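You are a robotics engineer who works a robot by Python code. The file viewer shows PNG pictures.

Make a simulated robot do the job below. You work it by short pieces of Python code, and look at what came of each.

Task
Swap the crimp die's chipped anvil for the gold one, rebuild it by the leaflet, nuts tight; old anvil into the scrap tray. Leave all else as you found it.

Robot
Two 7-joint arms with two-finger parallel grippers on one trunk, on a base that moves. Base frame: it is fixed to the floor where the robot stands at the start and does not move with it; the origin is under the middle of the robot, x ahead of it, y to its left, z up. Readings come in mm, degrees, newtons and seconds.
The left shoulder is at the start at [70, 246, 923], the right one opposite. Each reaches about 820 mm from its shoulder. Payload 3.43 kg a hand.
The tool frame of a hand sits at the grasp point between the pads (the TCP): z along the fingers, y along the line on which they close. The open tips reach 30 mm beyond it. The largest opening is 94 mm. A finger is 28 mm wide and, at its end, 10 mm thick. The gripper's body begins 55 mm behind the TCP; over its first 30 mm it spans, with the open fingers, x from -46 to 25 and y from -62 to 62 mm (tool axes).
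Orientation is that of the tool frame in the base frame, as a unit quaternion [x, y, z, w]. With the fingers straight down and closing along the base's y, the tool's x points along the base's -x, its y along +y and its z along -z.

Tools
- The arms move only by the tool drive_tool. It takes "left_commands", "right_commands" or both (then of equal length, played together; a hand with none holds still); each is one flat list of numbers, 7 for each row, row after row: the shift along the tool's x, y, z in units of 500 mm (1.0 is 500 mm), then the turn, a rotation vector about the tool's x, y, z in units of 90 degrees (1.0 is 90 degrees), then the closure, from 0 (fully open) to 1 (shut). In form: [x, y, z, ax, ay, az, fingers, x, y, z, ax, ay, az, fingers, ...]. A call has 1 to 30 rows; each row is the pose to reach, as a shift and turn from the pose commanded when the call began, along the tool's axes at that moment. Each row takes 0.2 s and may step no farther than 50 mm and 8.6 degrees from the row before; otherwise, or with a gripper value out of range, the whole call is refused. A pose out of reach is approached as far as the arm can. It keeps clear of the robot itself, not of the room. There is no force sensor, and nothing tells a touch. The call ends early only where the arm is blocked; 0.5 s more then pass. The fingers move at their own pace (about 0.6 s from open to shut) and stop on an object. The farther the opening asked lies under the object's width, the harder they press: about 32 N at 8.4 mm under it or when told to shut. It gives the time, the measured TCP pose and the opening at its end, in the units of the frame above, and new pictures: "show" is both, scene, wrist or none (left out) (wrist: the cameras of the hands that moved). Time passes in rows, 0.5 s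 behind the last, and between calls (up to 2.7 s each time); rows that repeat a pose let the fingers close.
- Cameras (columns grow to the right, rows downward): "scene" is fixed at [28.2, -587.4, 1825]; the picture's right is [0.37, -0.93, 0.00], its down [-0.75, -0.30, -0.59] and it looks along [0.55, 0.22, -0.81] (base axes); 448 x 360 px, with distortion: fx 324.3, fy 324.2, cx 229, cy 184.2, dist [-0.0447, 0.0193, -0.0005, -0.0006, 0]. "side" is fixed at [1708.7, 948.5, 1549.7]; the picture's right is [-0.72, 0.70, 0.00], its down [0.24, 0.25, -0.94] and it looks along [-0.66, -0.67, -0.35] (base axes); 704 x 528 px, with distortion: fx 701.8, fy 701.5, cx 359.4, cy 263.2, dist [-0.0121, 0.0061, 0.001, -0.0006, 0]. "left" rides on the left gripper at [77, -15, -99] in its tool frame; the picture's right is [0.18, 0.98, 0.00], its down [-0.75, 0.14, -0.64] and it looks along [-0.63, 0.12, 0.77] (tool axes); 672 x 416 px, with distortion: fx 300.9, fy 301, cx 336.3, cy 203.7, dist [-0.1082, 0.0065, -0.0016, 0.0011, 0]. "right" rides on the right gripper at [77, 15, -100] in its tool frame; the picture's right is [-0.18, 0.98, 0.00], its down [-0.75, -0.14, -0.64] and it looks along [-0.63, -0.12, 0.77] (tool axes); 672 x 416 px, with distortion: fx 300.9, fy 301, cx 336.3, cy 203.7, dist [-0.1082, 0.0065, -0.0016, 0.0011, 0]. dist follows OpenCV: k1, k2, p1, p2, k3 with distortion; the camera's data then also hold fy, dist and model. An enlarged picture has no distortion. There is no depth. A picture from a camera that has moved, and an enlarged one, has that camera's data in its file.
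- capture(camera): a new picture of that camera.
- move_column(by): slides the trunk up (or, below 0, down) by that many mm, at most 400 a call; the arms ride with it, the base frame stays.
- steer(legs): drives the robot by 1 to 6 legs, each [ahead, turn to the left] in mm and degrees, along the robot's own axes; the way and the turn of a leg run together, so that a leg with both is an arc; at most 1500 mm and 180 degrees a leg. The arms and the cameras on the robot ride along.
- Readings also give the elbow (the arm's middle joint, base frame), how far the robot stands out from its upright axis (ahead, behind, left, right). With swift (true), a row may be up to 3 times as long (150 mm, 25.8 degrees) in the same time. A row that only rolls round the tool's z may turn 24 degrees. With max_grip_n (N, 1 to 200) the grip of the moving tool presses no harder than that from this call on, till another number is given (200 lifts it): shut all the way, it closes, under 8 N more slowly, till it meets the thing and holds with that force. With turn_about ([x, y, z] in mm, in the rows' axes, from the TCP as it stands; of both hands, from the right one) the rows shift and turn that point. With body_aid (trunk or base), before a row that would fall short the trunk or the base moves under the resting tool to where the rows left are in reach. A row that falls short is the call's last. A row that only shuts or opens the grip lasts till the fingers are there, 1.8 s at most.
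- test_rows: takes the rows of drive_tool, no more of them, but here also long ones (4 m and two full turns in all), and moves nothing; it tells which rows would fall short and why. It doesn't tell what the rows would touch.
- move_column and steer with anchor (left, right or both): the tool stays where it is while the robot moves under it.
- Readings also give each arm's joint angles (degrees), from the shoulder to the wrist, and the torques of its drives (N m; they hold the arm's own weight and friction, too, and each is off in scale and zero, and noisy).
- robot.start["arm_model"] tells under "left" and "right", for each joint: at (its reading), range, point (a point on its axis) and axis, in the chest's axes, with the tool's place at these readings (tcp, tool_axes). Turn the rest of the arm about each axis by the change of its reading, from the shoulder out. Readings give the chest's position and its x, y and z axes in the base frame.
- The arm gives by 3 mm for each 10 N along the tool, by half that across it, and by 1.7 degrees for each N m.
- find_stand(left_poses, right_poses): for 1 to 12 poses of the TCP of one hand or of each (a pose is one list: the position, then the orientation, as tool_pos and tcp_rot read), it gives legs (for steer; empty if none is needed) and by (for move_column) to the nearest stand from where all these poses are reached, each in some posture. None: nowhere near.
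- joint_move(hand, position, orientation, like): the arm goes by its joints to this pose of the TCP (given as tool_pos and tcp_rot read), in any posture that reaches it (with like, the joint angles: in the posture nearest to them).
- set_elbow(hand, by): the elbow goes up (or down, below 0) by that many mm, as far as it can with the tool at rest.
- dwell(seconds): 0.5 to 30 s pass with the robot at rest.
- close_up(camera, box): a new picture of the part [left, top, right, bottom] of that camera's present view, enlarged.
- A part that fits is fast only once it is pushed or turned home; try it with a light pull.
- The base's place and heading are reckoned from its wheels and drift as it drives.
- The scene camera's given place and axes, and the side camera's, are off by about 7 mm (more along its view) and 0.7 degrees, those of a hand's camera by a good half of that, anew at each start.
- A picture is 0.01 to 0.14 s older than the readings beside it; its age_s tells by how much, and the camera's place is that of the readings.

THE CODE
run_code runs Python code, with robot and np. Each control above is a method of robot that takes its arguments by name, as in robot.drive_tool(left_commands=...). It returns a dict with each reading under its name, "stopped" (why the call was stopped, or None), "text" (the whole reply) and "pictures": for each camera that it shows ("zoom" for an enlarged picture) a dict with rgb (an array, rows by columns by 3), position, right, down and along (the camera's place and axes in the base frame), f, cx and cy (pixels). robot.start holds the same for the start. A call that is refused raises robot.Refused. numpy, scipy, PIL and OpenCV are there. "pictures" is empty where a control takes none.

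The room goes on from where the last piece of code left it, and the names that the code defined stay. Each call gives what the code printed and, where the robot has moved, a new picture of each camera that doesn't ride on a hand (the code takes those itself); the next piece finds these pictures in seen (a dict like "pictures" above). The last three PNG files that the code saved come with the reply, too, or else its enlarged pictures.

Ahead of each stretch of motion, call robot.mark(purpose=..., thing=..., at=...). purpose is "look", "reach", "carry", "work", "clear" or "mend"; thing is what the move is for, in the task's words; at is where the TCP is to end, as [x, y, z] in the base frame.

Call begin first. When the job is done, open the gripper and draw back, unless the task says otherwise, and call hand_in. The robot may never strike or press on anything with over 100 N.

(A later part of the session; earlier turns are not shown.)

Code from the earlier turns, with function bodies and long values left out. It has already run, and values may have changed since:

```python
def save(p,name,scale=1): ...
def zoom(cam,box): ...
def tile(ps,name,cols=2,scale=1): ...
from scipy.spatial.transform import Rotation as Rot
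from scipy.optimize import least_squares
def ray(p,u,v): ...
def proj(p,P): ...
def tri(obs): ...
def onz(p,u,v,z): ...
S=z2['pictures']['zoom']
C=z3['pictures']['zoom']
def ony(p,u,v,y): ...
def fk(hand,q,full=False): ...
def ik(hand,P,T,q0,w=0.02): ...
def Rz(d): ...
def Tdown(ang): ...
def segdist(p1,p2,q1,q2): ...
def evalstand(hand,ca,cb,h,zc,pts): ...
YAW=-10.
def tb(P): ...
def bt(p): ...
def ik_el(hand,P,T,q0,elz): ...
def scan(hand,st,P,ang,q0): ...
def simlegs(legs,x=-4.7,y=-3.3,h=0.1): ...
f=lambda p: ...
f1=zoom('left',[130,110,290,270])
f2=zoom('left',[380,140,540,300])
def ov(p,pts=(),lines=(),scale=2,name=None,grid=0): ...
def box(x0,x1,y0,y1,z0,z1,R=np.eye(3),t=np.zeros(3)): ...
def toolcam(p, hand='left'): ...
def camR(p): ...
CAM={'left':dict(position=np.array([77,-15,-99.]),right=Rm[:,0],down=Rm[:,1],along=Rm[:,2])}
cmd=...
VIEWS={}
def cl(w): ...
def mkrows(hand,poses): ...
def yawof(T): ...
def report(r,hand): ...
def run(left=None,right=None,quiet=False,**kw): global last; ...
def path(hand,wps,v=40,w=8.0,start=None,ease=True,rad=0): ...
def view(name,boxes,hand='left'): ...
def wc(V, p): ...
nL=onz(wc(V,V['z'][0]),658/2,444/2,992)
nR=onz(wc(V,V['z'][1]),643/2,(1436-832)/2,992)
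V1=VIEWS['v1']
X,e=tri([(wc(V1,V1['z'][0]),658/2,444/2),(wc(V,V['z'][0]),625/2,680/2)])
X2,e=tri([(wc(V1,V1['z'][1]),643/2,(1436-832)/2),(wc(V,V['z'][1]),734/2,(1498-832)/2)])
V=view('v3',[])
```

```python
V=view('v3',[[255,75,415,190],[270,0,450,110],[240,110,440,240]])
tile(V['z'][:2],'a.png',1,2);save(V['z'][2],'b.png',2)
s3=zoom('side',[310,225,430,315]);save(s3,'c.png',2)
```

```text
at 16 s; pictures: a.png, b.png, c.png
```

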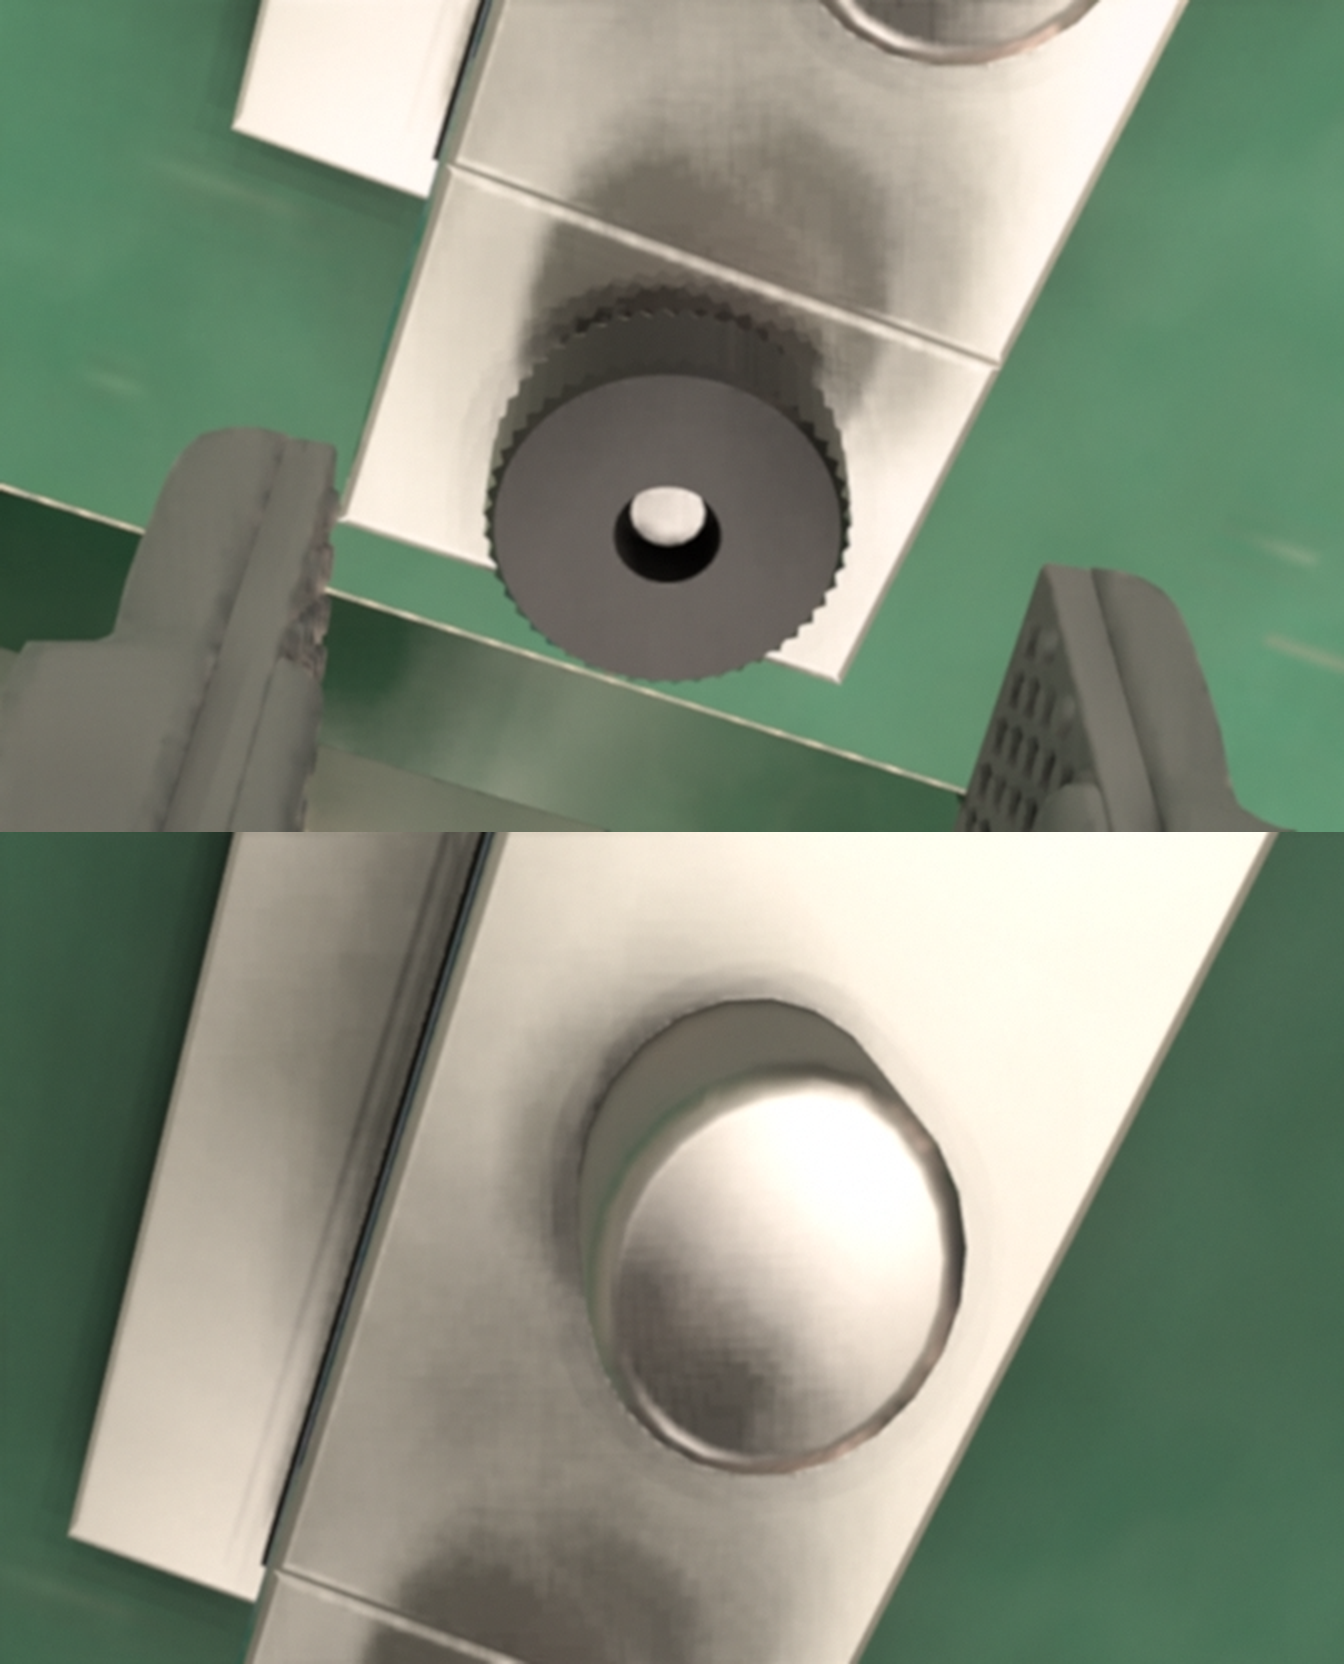

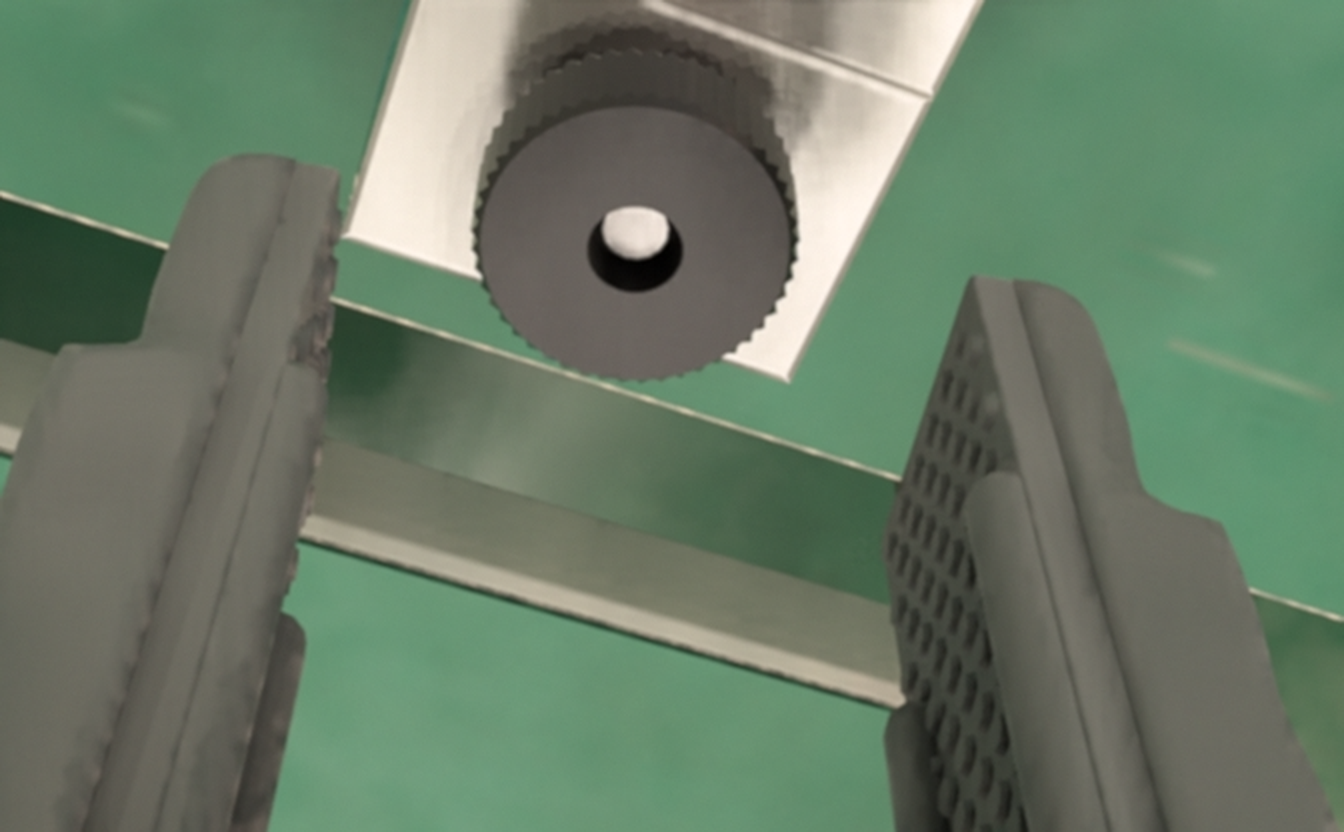

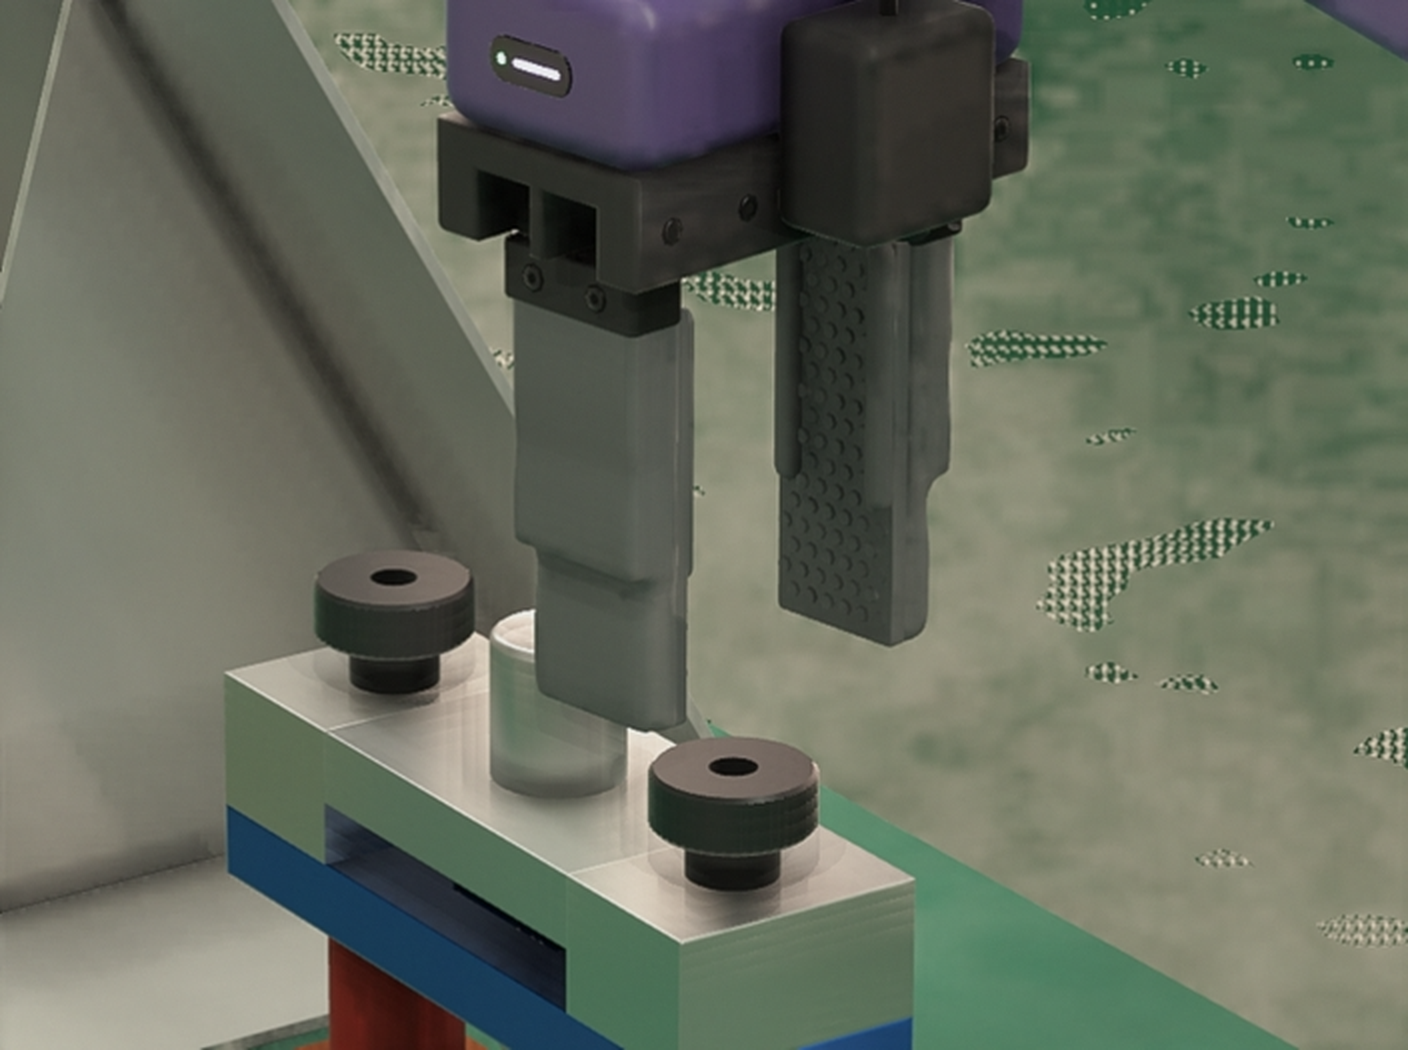

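```python
def U(u,v,s=2,ox=0,oy=0): return ((u-ox+.5)/s-.5,(v-oy+.5)/s-.5)
CAM0={k:dict(v) for k,v in CAM.items()}
OBS=[]  # (viewname or 'side'/'scene', picture, key, uv)
def add(vn,p,items,s=2,ox=0,oy=0):
    for k,(u,v) in items.items(): OBS.append((vn,p,k,U(u,v,s,ox,oy)))
Z=lambda n,i:VIEWS[n]['z'][i]
add('v1',Z('v1',0),{'T-+':(475,165),'T++':(910,262),'J-+':(453,506),'J++':(855,587),'B++':(1103,103),'NL':(658,444),'U-+':(516,121),'O-+':(587,90),'O++':(881,154)})
add('v1',Z('v1',1),{'T--':(470,1470),'T+-':(816,1530),'J--':(487,1237),'J+-':(851,1302),'B--':(411,1217),'B+-':(984,1321),'NR':(643,1436)},oy=832)
add('v2',Z('v2',0),{'B++':(645,17),'B-+':(376,572),'T++':(590,366),'T-+':(414,704),'J++':(825,521),'J-+':(636,822),'NL':(625,680),'U++':(604,295)})
add('v2',Z('v2',1),{'B+-':(886,982),'T+-':(933,1355),'J+-':(741,1236),'NR':(734,1498)},oy=832)
add('v3',Z('v3',0),{'B++':(232,128),'T++':(338,519),'T-+':(840,685),'J++':(447,163),'J-+':(1001,365),'NL':(667,533)})
add('side',S,{'B+-':(167,291),'B++':(354,421),'B-+':(526,368),'G++':(354,467),'G-+':(526,412),'G+-':(167,335),'T+-':(217,98),'T++':(388,194),'T-+':(474,175),'NL':(407,134),'NR':(280,63),'V++':(388,252),'U++':(388,281),'O++':(396,356),'K++':(387,376),'k++':(387,399)},s=1)
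add('side',s3,{'T+-':(225,672),'T++':(681,942),'T-+':(915,878),'NL':(733,766),'NR':(394,577),'V+-':(227,804),'U+-':(228,872),'J++':(567,873),'J+-':(324,732)})
add('scene',C,{'NL':(161,88),'NR':(274,141),'T-+':(125,118),'T+-':(318,150),'T--':(273,191),'B-+':(123,221),'B--':(287,303),'G--':(290,320)},s=1)
# holder corners
add('v1',Z('v1',2),{'H-+':(263,78),'H--':(169,444),'H+-':(510,487),'h-+':(262,50)},s=1.3)
add('v2',Z('v2',2),{'H-+':(215,371),'H--':(397,517),'H+-':(698,316),'H++':(527,88),'h-+':(196,357)},s=1.3)
FING=[(Z('v3',0),U(335,446),(1,-24.2)),(Z('v3',0),U(1044,565),(1,24.2)),(Z('v3',2),U(339,170),(1,-24.2)),(Z('v3',2),U(973,276),(1,24.2)),(Z('v3',2),U(885,548),(-1,24.2)),
      (Z('v2',4),U(274,630,1.3,0,540),(1,-31.15)),(Z('v2',4),U(724,705,1.3,0,540),(1,31.15)),(Z('v2',4),U(670,852,1.3,0,540),(-1,31.15)),
      (f1,U(848,116),(1,-47.1)),(f2,U(497,942,2,0,832),(1,47.1)),(f2,U(408,1142,2,0,832),(-1,47.1))]
SF=[('v3',s3,U(779,607),(1,24.2)),('v3',s3,U(891,646),(-1,24.2)),('v3',s3,U(686,722),(-1,-24.2))]
PAR=dict(da=6,db=-3,dyaw=0,zG=845,zB=867,Ba=42,Bb=85,zT=972,Ta=22,Tb=75,ta=0,tb=0,tyaw=0,J=40,zN=992,Nb=55,zU=935,zV=947,zO=885,Oa=19,Ob=75,zK=877,Ka=22,ha=200,hb=-290,hyaw=0,Ha=85,Hb=65,zH=860,hw=12.5,fo=0,fz=30)
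def mpt(k,p):
    sa={'+':1,'-':-1}.get(k[1],0);sb={'+':1,'-':-1}.get(k[-1],0);c=k[0]
    if c in 'Hh': return bt(np.array([p['ha'],p['hb'],0])+Rz(p['hyaw'])@np.array([sa*p['Ha'],sb*p['Hb'],p['zH'] if c=='H' else p['zG']]))
    if c=='N': q=np.array([0,p['Nb']*(1 if k[1]=='L' else -1),p['zN']])
    elif c in 'BG': q=np.array([sa*p['Ba'],sb*p['Bb'],p['z'+c]])
    elif c in 'TUV': q=np.array([p['ta'],p['tb'],0])+Rz(p['tyaw'])@np.array([sa*p['Ta'],sb*p['Tb'],p['z'+c]])
    elif c=='J': q=np.array([p['ta'],p['tb'],0])+Rz(p['tyaw'])@np.array([sa*p['Ta'],sb*p['J'],p['zT']])
    elif c=='O': q=np.array([sa*p['Oa'],sb*p['Ob'],p['zO']])
    elif c in 'Kk': q=np.array([sa*p['Ka'],sb*p['Ob'],p['zK'] if c=='K' else p['zB']])
    elif c=='S': q=np.array([0,p['Nb']*(1 if k[1]=='L' else -1),p['zS']])
    return bt(np.array([p['da'],p['db'],0])+Rz(p['dyaw'])@q)
def setcam(p,pos,R):
    q=dict(p);q['position']=pos;q['right'],q['down'],q['along']=R.T;return q
def rv(d): return Rot.from_rotvec(np.radians(d)).as_matrix()
def bundle(show=True):
    global PAR,FIX
    keys=list(PAR);vns=sorted({o[0] for o in OBS if o[0] in VIEWS});nk=len(keys)
    def unpack(x):
        p=dict(zip(keys,x[:nk]));m=x[nk:nk+6];sdp=x[nk+6:nk+12];scp=x[nk+12:nk+18];vv=x[nk+18:].reshape(-1,6)
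        mp=CAM0['left']['position']+m[:3];mR=rv(m[3:])@camR(CAM0['left'])
        tools={n:(VIEWS[n]['P']+vv[i,:3],rv(vv[i,3:])@VIEWS[n]['T']) for i,n in enumerate(vns)}
        cams={n:(P+T@mp,T@mR) for n,(P,T) in tools.items()}
        cams['side']=(S['position']+sdp[:3],rv(sdp[3:])@camR(S));cams['scene']=(C['position']+scp[:3],rv(scp[3:])@camR(C))
        return p,m,sdp,scp,vv,mp,mR,tools,cams
    def res(x):
        p,m,sdp,scp,vv,mp,mR,tools,cams=unpack(x);r=[]
        for vn,pic,k,uv in OBS: r+=list((proj(setcam(pic,*cams[vn]),mpt(k,p))[0]-uv)/1.0)
        fp=lambda sx,y:np.array([sx*p['hw'],y+np.sign(y)*p['fo'],p['fz']])
        for pic,uv,(sx,y) in FING: r+=list((proj(setcam(pic,mp,mR),fp(sx,y))[0]-uv)/2.0)
        for vn,pic,uv,(sx,y) in SF: r+=list((proj(setcam(pic,*cams['side']),tools[vn][0]+tools[vn][1]@fp(sx,y))[0]-uv)/1.0)
        r+=list(m/[3,3,3,.4,.4,.4])+list(sdp/[15,15,10,.8,.8,.8])+list(scp/[15,15,10,.8,.8,.8])+list((vv/[.6,.6,.6,.12,.12,.15]).ravel())
        r+=[p['ta']/.5,p['tb']/.5,p['tyaw']/.5,p['fo']/.5,(p['fz']-30)/.3]
        r+=[(p[k]-PAR[k])/100 for k in keys]
        return np.array(r)
    x0=np.r_[[PAR[k] for k in keys],np.zeros(18+6*len(vns))]
    s=least_squares(res,x0,loss='soft_l1',f_scale=1.5)
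    p,m,sdp,scp,vv,mp,mR,tools,cams=unpack(s.x);sd_=np.sqrt(np.diag(np.linalg.inv(s.jac.T@s.jac)))
    PAR=p;CAM['left']=dict(position=mp,right=mR[:,0],down=mR[:,1],along=mR[:,2]);FIX=cams
    for n,(P,T) in tools.items(): VIEWS[n]['Pf']=P;VIEWS[n]['Tf']=T
    if show:
        print({k:'%.2f(%.1f)'%(p[k],e) for k,e in zip(keys,sd_)});print('mount',m,sd_[nk:nk+6]);print('side',sdp,'scene',scp)
        for n,v_ in zip(vns,vv): print(n,Rz(-YAW)@v_[:3],v_[3:])
        r=s.fun[:2*len(OBS)].reshape(-1,2);print('rms',np.sqrt((r**2).mean()),[(o[0],o[2],e.round(1)) for o,e in zip(OBS,r) if np.abs(e).max()>2])
        print('fing',s.fun[2*len(OBS):2*len(OBS)+2*len(FING)+2*len(SF)].round(1))
        print('NL',tb(mpt('NL',p)),'NR',tb(mpt('NR',p)))
bundle()
def fx(p,cam='side'): return setcam(p,*FIX[cam])
```

```text
{'da': '7.03(0.4)', 'db': '0.09(0.5)', 'dyaw': '-0.28(0.2)', 'zG': '848.75(1.3)', 'zB': '872.88(1.1)', 'Ba': '50.01(0.2)', 'Bb': '85.04(0.4)', 'zT': '975.27(0.8)', 'Ta': '24.81(0.1)', 'Tb': '75.06(0.3)', 'ta': '-0.03(0.1)', 'tb': '-0.09(0.1)', 'tyaw': '0.01(0.1)', 'J': '40.10(0.2)', 'zN': '995.10(0.7)', 'Nb': '55.03(0.3)', 'zU': '934.60(0.9)', 'zV': '948.69(0.9)', 'zO': '894.36(1.2)', 'Oa': '20.14(0.2)', 'Ob': '75.47(0.4)', 'zK': '885.19(1.2)', 'Ka': '24.81(0.5)', 'ha': '176.07(1.4)', 'hb': '-298.08(1.9)', 'hyaw': '0.27(0.2)', 'Ha': '64.82(0.4)', 'Hb': '84.74(0.5)', 'zH': '864.24(1.4)', 'hw': '13.62(0.2)', 'fo': '0.82(0.2)', 'fz': '30.02(0.3)'}
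mount [ 7.41  1.72 -2.18  0.27 -0.15  0.09] [0.56 0.41 0.77 0.11 0.11 0.17]
side [-10.88  -2.    -8.71  -0.13   0.07   0.19] scene [ 3.17  0.47  3.18  0.15 -0.12 -0.51]
v1 [ 0.22 -0.24 -0.18] [-0.16 -0.15  0.03]
v2 [-0.14 -0.24  0.49] [ 0.21 -0.03  0.04]
v3 [-0.08  0.54 -0.24] [ 0.   -0.03 -0.07]
rms 0.8418936336803698 [('side', 'T++', array([-0.7,  5.4])), ('scene', 'T--', array([ 5., -1.]))]
fing [ 0.1 -0.1 -0.1 -0.1 -0.  -0.  -0.4  0.  -0.7 -1.7  0.2 -0.1  0.3  0.1
  0.1 -0.2 -0.5 -0.7  0.3  0.3  0.   0.2  0.3 -0.7 -0.2  0.1  0.7 -0.4]
NL [  7.3   55.13 995.1 ] NR [  6.76 -54.94 995.1 ]
at 16 s; pictures: none, as the robot has not moved
```

```python
p=wc(VIEWS['v3'],Z('v3',0));print('nut dia',np.linalg.norm(onz(p,*U(485,520),995)-onz(p,*U(850,520),995)),'hole',np.linalg.norm(onz(p,*U(614,533),995)-onz(p,*U(721,533),995)))
X,e=tri([(wc(VIEWS['v1'],Z('v1',0)),*U(661,438)),(wc(VIEWS['v2'],Z('v2',0)),*U(626,670)),(p,*U(668,515))]);print('stud top',tb(X),e)
NL=mpt('NL',PAR);NR=mpt('NR',PAR)
def at(P,z): return np.array([P[0],P[1],z],float)
def roll(P,y0,y1,c,dz=0,step=22):
    n=int(np.ceil(abs(y1-y0)/step));return [(np.array(P)+[0,0,dz*k/n],Tdown(y0+(y1-y0)*k/n),c) for k in range(1,n+1)]
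PL=at(NL-Rz(YAW)@np.array([0,0.3,0]),1009.5)
ref0=zoom('side',[300,260,420,380])
robot.mark(purpose='reach',thing="crimp die's left nut",at=list(PL))
run(path('left',[(PL,Tdown(-90),cl(42))],v=15)+[(PL,Tdown(-90),1.0)])
robot.mark(purpose='work',thing="crimp die's left nut",at=list(PL))
run(roll(PL,-90,-60,1.0,step=6))
a=zoom('side',[300,260,420,380]);tile([ref0,a],'a.png',2,1.3)
V=view('v4',[[255,90,415,220]]);save(V['z'][0],'b.png',2)
```

```text
nut dia 29.300806463209536 hole 8.627931465376482
stud top [  7.31  55.2  991.7 ] [0.0, 0.1, 0.1]
left t 18.1 cmd(tb) [   7.3   54.8 1009.5] yaw -90.0 err [-1.7  0.8  0.4] rot err [-0.    0.16 -0.32] w 28.5
   q [115.3, 80.9, 62.8, 136.9, -56.4, -103.7, -160.8] tau [7.55, -2.63, 7.31, -0.7, -0.09, 0.21, -0.2] elbow [-150.  354. 1224.] chest z 1205.8  
left t 19.8 cmd(tb) [   7.3   54.8 1009.5] yaw -60.0 err [-1.6  1.1  0.5] rot err [ 0.11  0.2  -0.  ] w 28.5
   q [117.8, 80.7, 60.3, 137.0, -56.3, -103.3, -130.7] tau [8.16, -2.73, 8.09, 0.26, 0.41, 0.43, -0.12] elbow [-152.  353. 1227.] chest z 1206.3
at 20 s; pictures: scene, side, a.png, b.png
```

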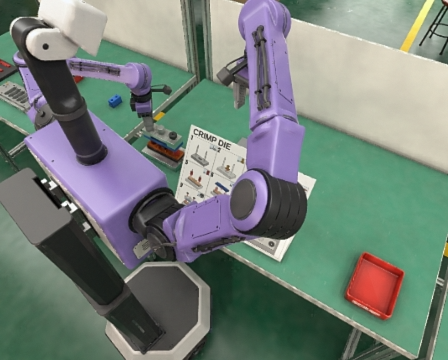

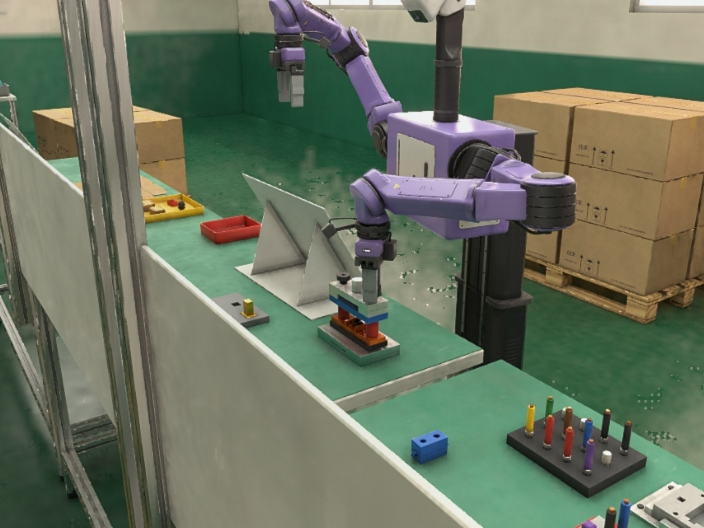

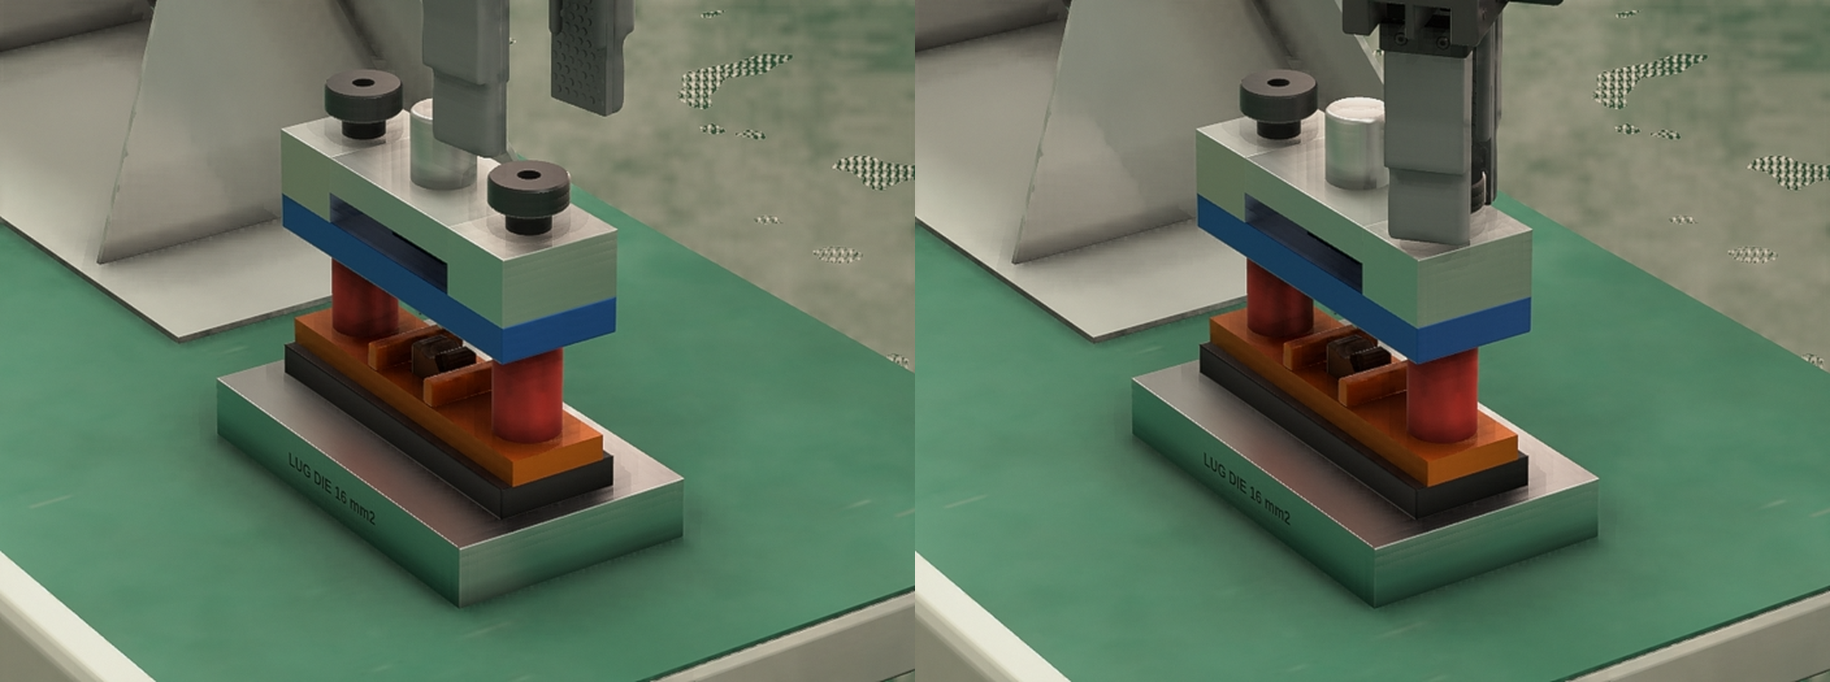

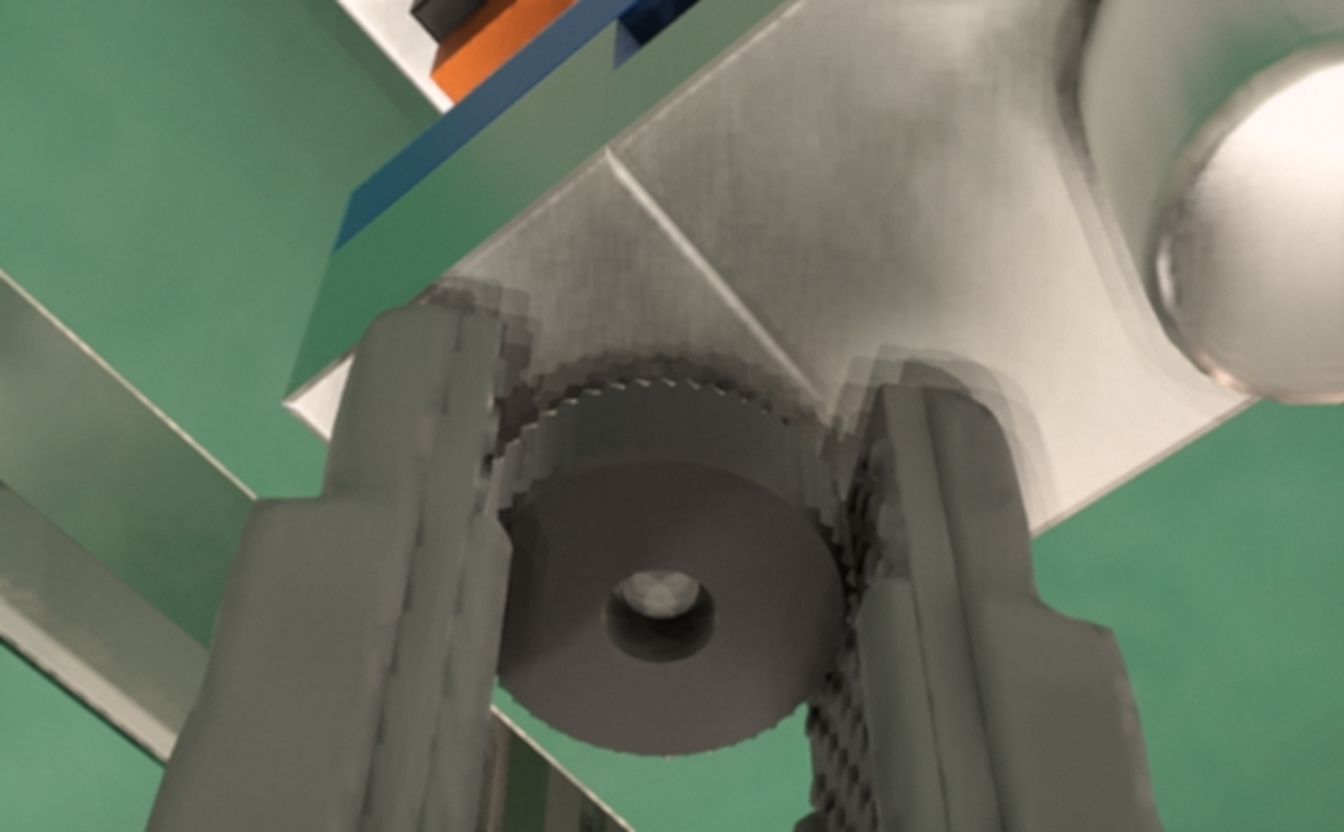

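```python
nb=[345,270,400,312]
nref=None
run(roll(PL,-60,224,1.0,dz=0.8,step=20))
a=zoom('side',[310,225,430,315]);save(a,'a.png',2)
V=view('v5',[[255,90,415,220]]);save(V['z'][0],'b.png',2)
```

```text
left t 23.4 cmd(tb) [   7.3   54.8 1010.3] yaw -136.0 err [ 0.  -0.1 -0.1] rot err [ 0.15 -0.06  0.16] w 28.5
   q [132.6, 79.1, 45.1, 137.1, -56.5, -99.5, 151.6] tau [7.37, -4.12, 6.54, -0.79, 0.03, -0.33, -0.15] elbow [-155.  349. 1241.] chest z 1205.8
at 23 s; pictures: scene, side, a.png, b.png
```

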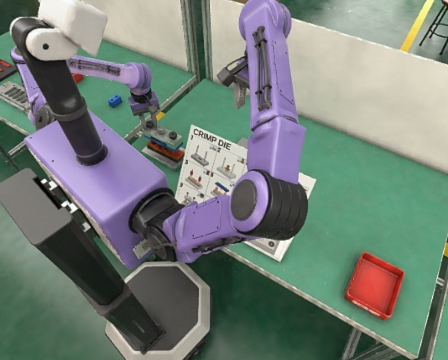

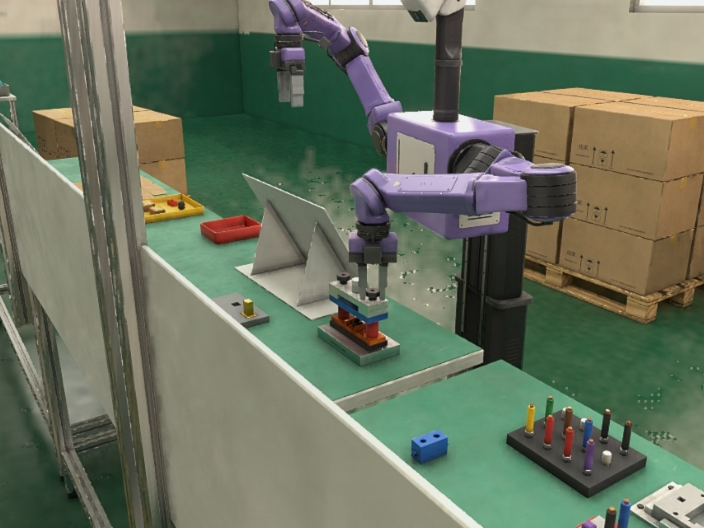

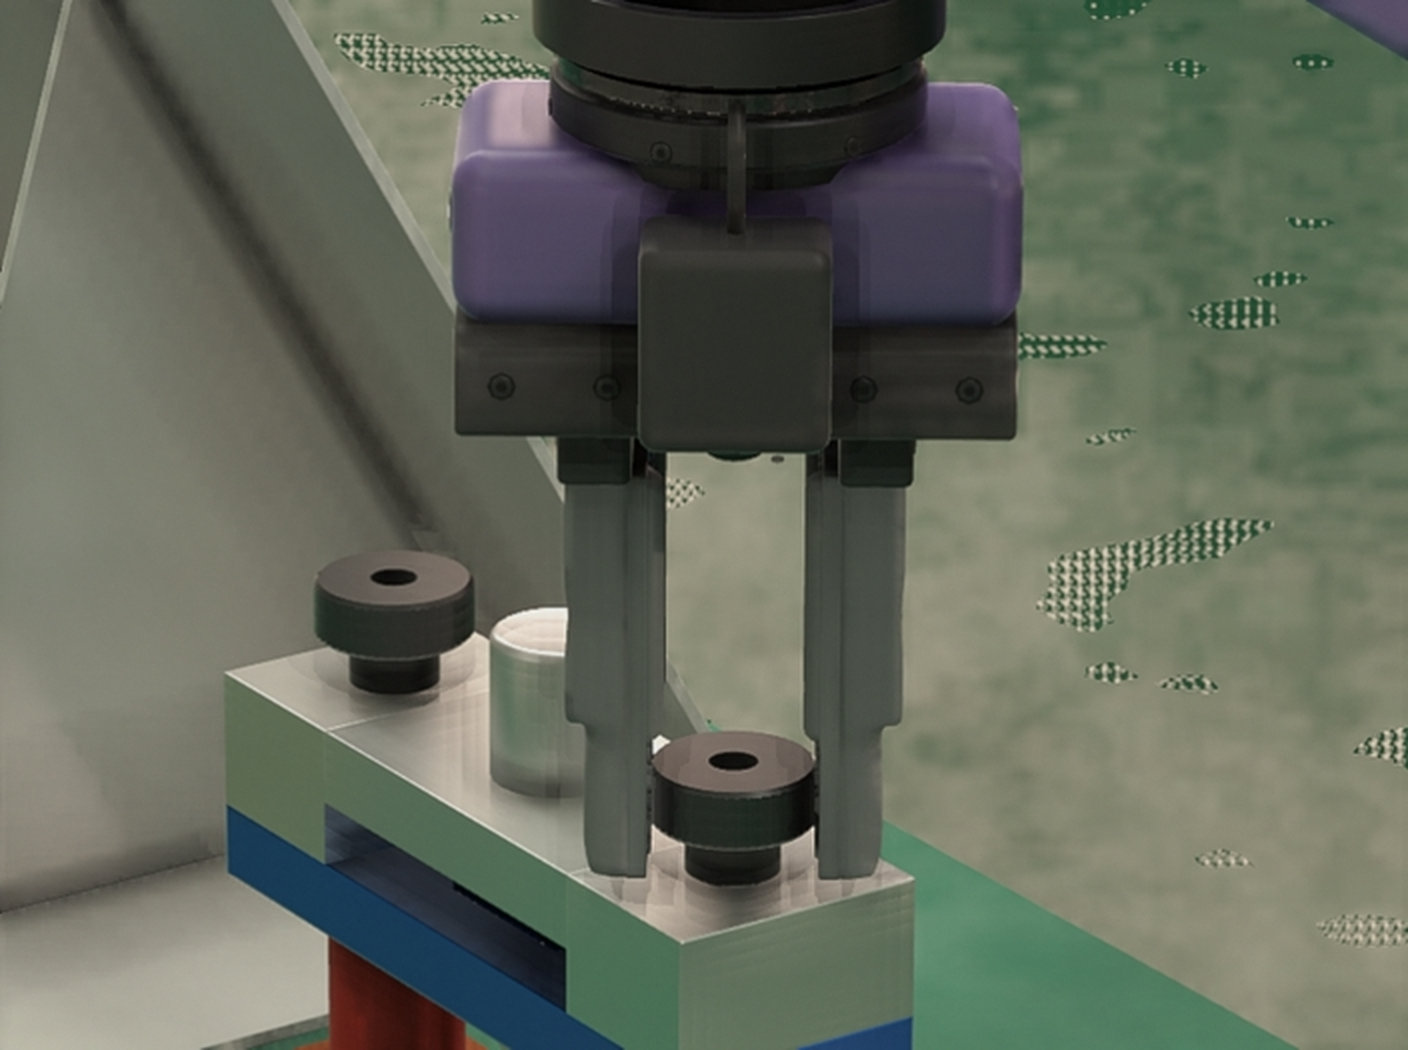

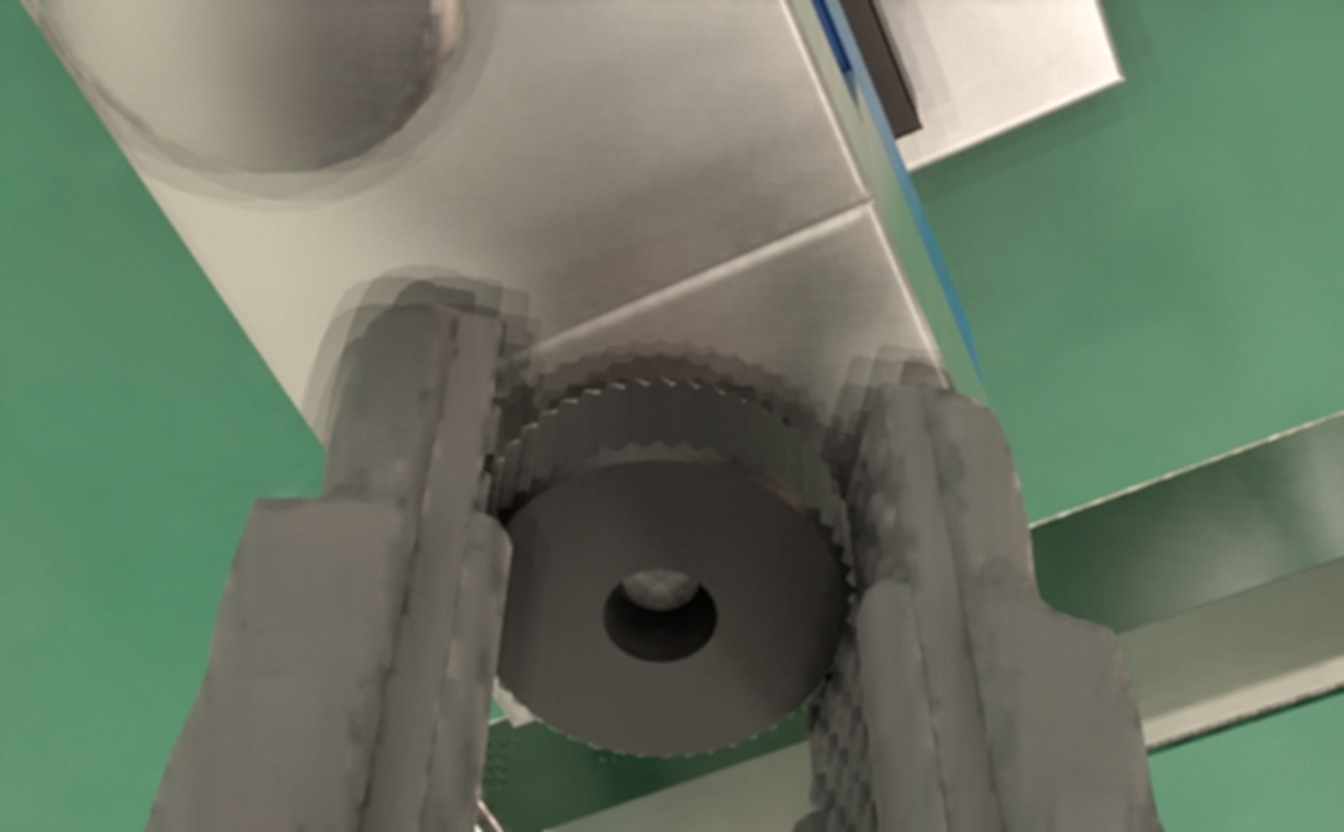

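```python
SB=[310,225,430,315]
def holez(pic,P,zlo=990,zhi=1025,cam='side'):
    # height of a nut's top from its dark hole in the side picture
    g=np.asarray(pic['rgb']).astype(np.float32).mean(2);p=fx(pic,cam);best=[]
    th=np.linspace(0,2*np.pi,24,endpoint=False);cs=np.stack([np.cos(th),np.sin(th),0*th],1)
    from scipy.ndimage import map_coordinates as mc
    smp=lambda Q:mc(g,proj(p,Q)[:,::-1].T,order=1).mean()
    zs=np.arange(zlo,zhi,0.05)
    for z in zs:
        c=at(P,z);best.append(smp(c+cs*5.6)+smp(c+cs*8)-smp(c+cs*3.2)-smp(c+cs*1.5))
    k=int(np.argmax(best));return round(float(zs[k]),2),round(float(best[k]))
print('ref',holez(s3,NL),holez(s3,NR),'now',holez(a,NL))
P=cmd['left'][0].copy()
run([(P+[0,0,1.3],Tdown(224),1.0),(P+[0,0,2.6],Tdown(224),1.0)])
a=zoom('side',SB);print(holez(a,NL));save(a,'a.png',1)
```

```text
ref (995.1, 188) (995.35, 173) now (996.2, 188)
left t 24.1 cmd(tb) [   7.3   54.8 1012.9] yaw -136.0 err [ 0.  -0.1 -2.7] rot err [ 0.15 -0.06  0.2 ] w 28.5
   q [132.7, 79.1, 45.0, 137.2, -56.4, -99.6, 151.8] tau [9.96, -3.26, 8.92, -0.87, -0.19, -0.46, -0.22] elbow [-153.  350. 1240.] chest z 1205.1  
(996.2, 189)
at 24 s; pictures: scene, side, a.png
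```

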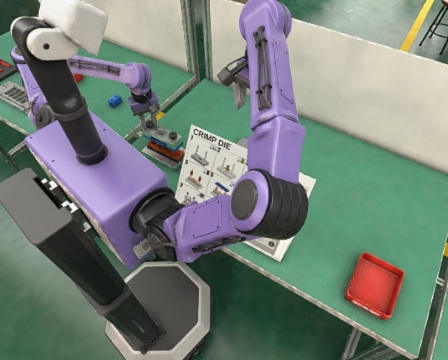

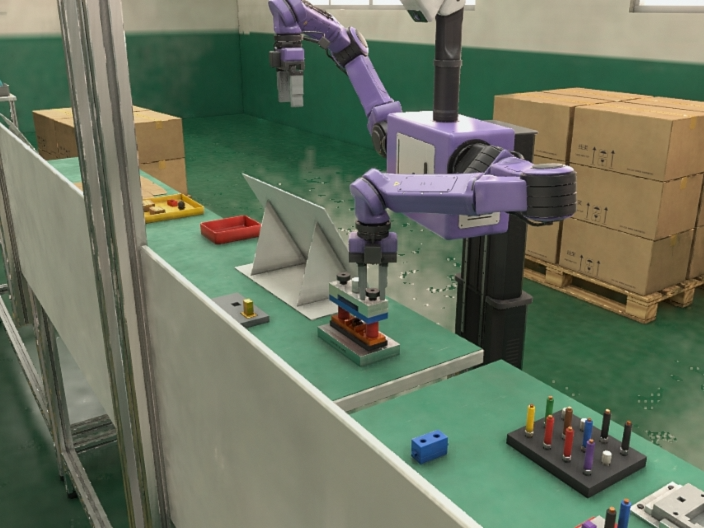

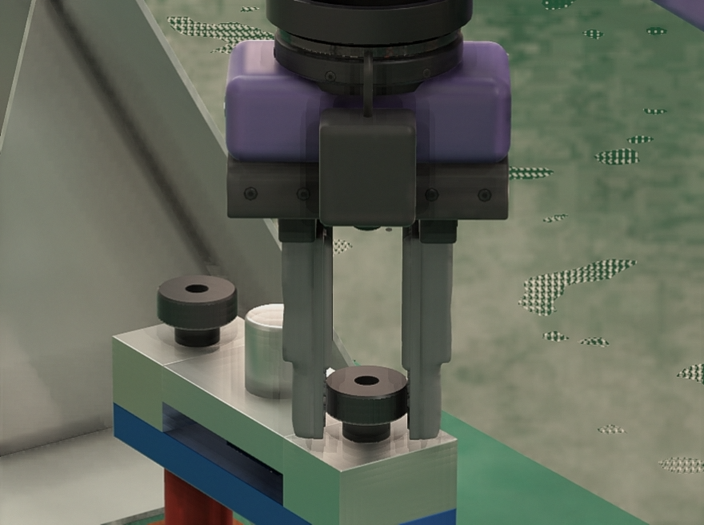

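```python
PITCH=1.25
def unstroke(Pn,zn,y0,y1,bias=1.8):
    # zn: present height of the nut's top
    Pc,Tc,_=cmd['left'];Pg=at(Pn,zn+14.4)
    run([(Pc,Tc,cl(40))]+roll(Pc,y1,y0,cl(40),dz=Pg[2]-Pc[2],step=23.5),quiet=True)
    rise=PITCH*(y1-y0)/360
    r=run([(Pg,Tdown(y0),1.0)]+roll(Pg,y0,y1,1.0,dz=rise+bias,step=21),quiet=True)
    return zn+rise,r
zn=996.2;turned=314
for k in range(3):
    ze,r=unstroke(PL,zn,-90,224);turned+=314
    a=zoom('side',SB);zm,q=holez(a,NL);print(turned,'expected %.2f'%ze,'seen',zm,q);report(r,'left')
    zn=zm
    if zm>ze+0.8 or zm<ze-0.5: break
save(a,'a.png',1.5)
```

```text
628 expected 997.29 seen 997.3 191
left t 32.1 cmd(tb) [   7.3   54.8 1013.5] yaw -136.0 err [-1.4 -0.3 -2.1] rot err [ 0.04 -0.11 -0.46] w 28.5
   q [133.6, 79.0, 44.5, 137.2, -56.2, -99.4, 151.1] tau [9.56, -4.18, 9.36, -1.68, -0.29, -0.08, -0.12] elbow [-152.  349. 1244.] chest z 1204.8  
942 expected 998.39 seen 998.35 191
left t 40.2 cmd(tb) [   7.3   54.8 1014.6] yaw -136.0 err [-1.8  0.5 -2. ] rot err [-0.15  0.06 -0.06] w 28.2
   q [135.1, 79.0, 43.6, 137.2, -55.3, -99.7, 151.1] tau [10.42, -3.88, 9.82, -1.8, -0.46, -0.54, -0.12] elbow [-154.  350. 1240.] chest z 1202.4  
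1256 expected 999.44 seen 999.45 196
left t 48.2 cmd(tb) [   7.3   54.8 1015.6] yaw -136.0 err [-0.7  1.2 -1. ] rot err [-0.11 -0.04  0.05] w 29.2
   q [136.5, 79.0, 42.4, 137.2, -55.1, -99.6, 151.1] tau [9.07, -4.47, 8.55, -1.58, -0.05, -0.32, -0.17] elbow [-156.  347. 1244.] chest z 1203.5
at 48 s; pictures: scene, side, a.png
```

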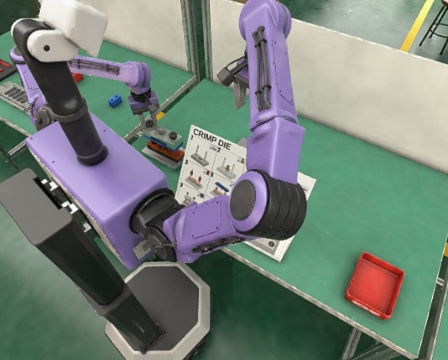

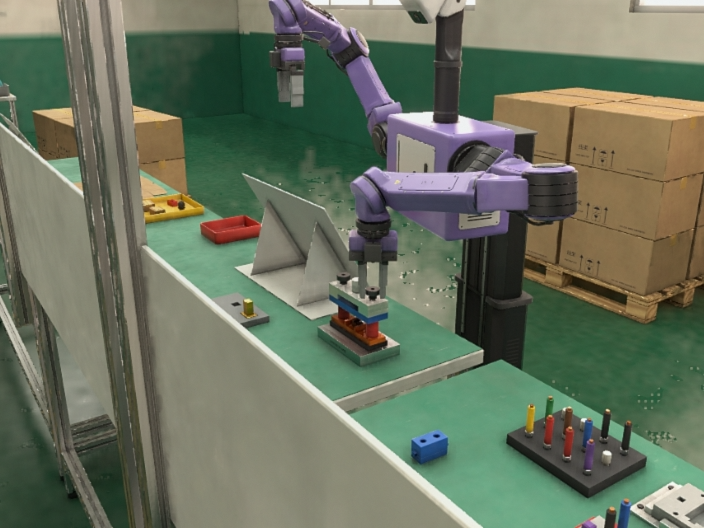

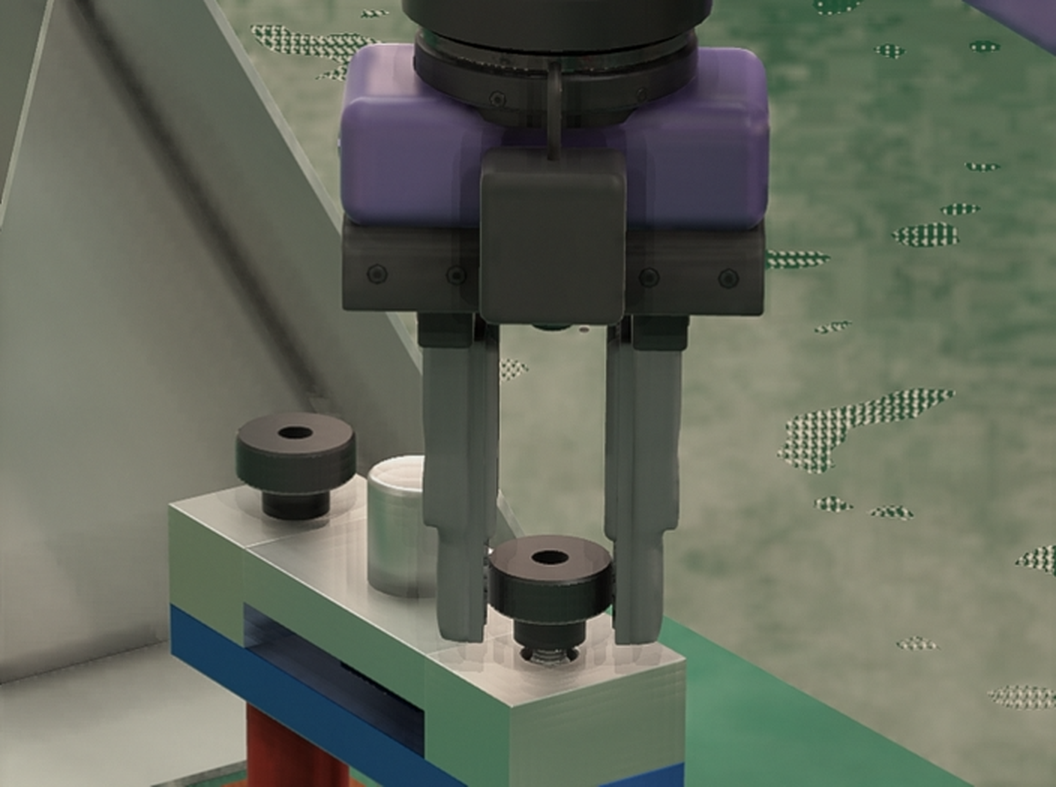

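```python
import time;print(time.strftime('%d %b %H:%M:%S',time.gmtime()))
yprev=224
def unstroke(Pn,zn,y0,y1,yprev,bias=1.8):
    Pc,Tc,_=cmd['left'];Pg=at(Pn,zn+14.4)
    run([(Pc,Tc,cl(40))]+roll(Pc,yprev,y0,cl(40),dz=Pg[2]-Pc[2],step=23.5),quiet=True)
    rise=PITCH*(y1-y0)/360
    r=run([(Pg,Tdown(y0),1.0)]+roll(Pg,y0,y1,1.0,dz=rise+bias,step=22),quiet=True)
    return zn+rise,r
for k in range(5):
    ze,r=unstroke(PL,zn,-90,234,yprev);turned+=324;yprev=234
    a=zoom('side',SB);zm,q=holez(a,NL);print(turned,'expected %.2f'%ze,'seen',zm,q);report(r,'left')
    zn=zm
    if zm>ze+0.8 or zm<ze-0.5: break
save(a,'a.png',1.5);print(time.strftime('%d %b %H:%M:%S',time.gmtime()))
```

```text
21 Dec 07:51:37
1580 expected 1000.58 seen 1002.65 196
left t 56.2 cmd(tb) [   7.3   54.8 1016.8] yaw -126.0 err [-0.9  1.5  0.2] rot err [-0.05 -0.15  0.  ] w 28.2
   q [135.0, 78.9, 44.0, 137.1, -55.0, -100.0, 161.4] tau [7.7, -4.27, 8.13, -1.14, 0.01, 0.05, -0.13] elbow [-155.  346. 1242.] chest z 1205.0  
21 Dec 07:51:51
at 56 s; pictures: scene, side, a.png
```

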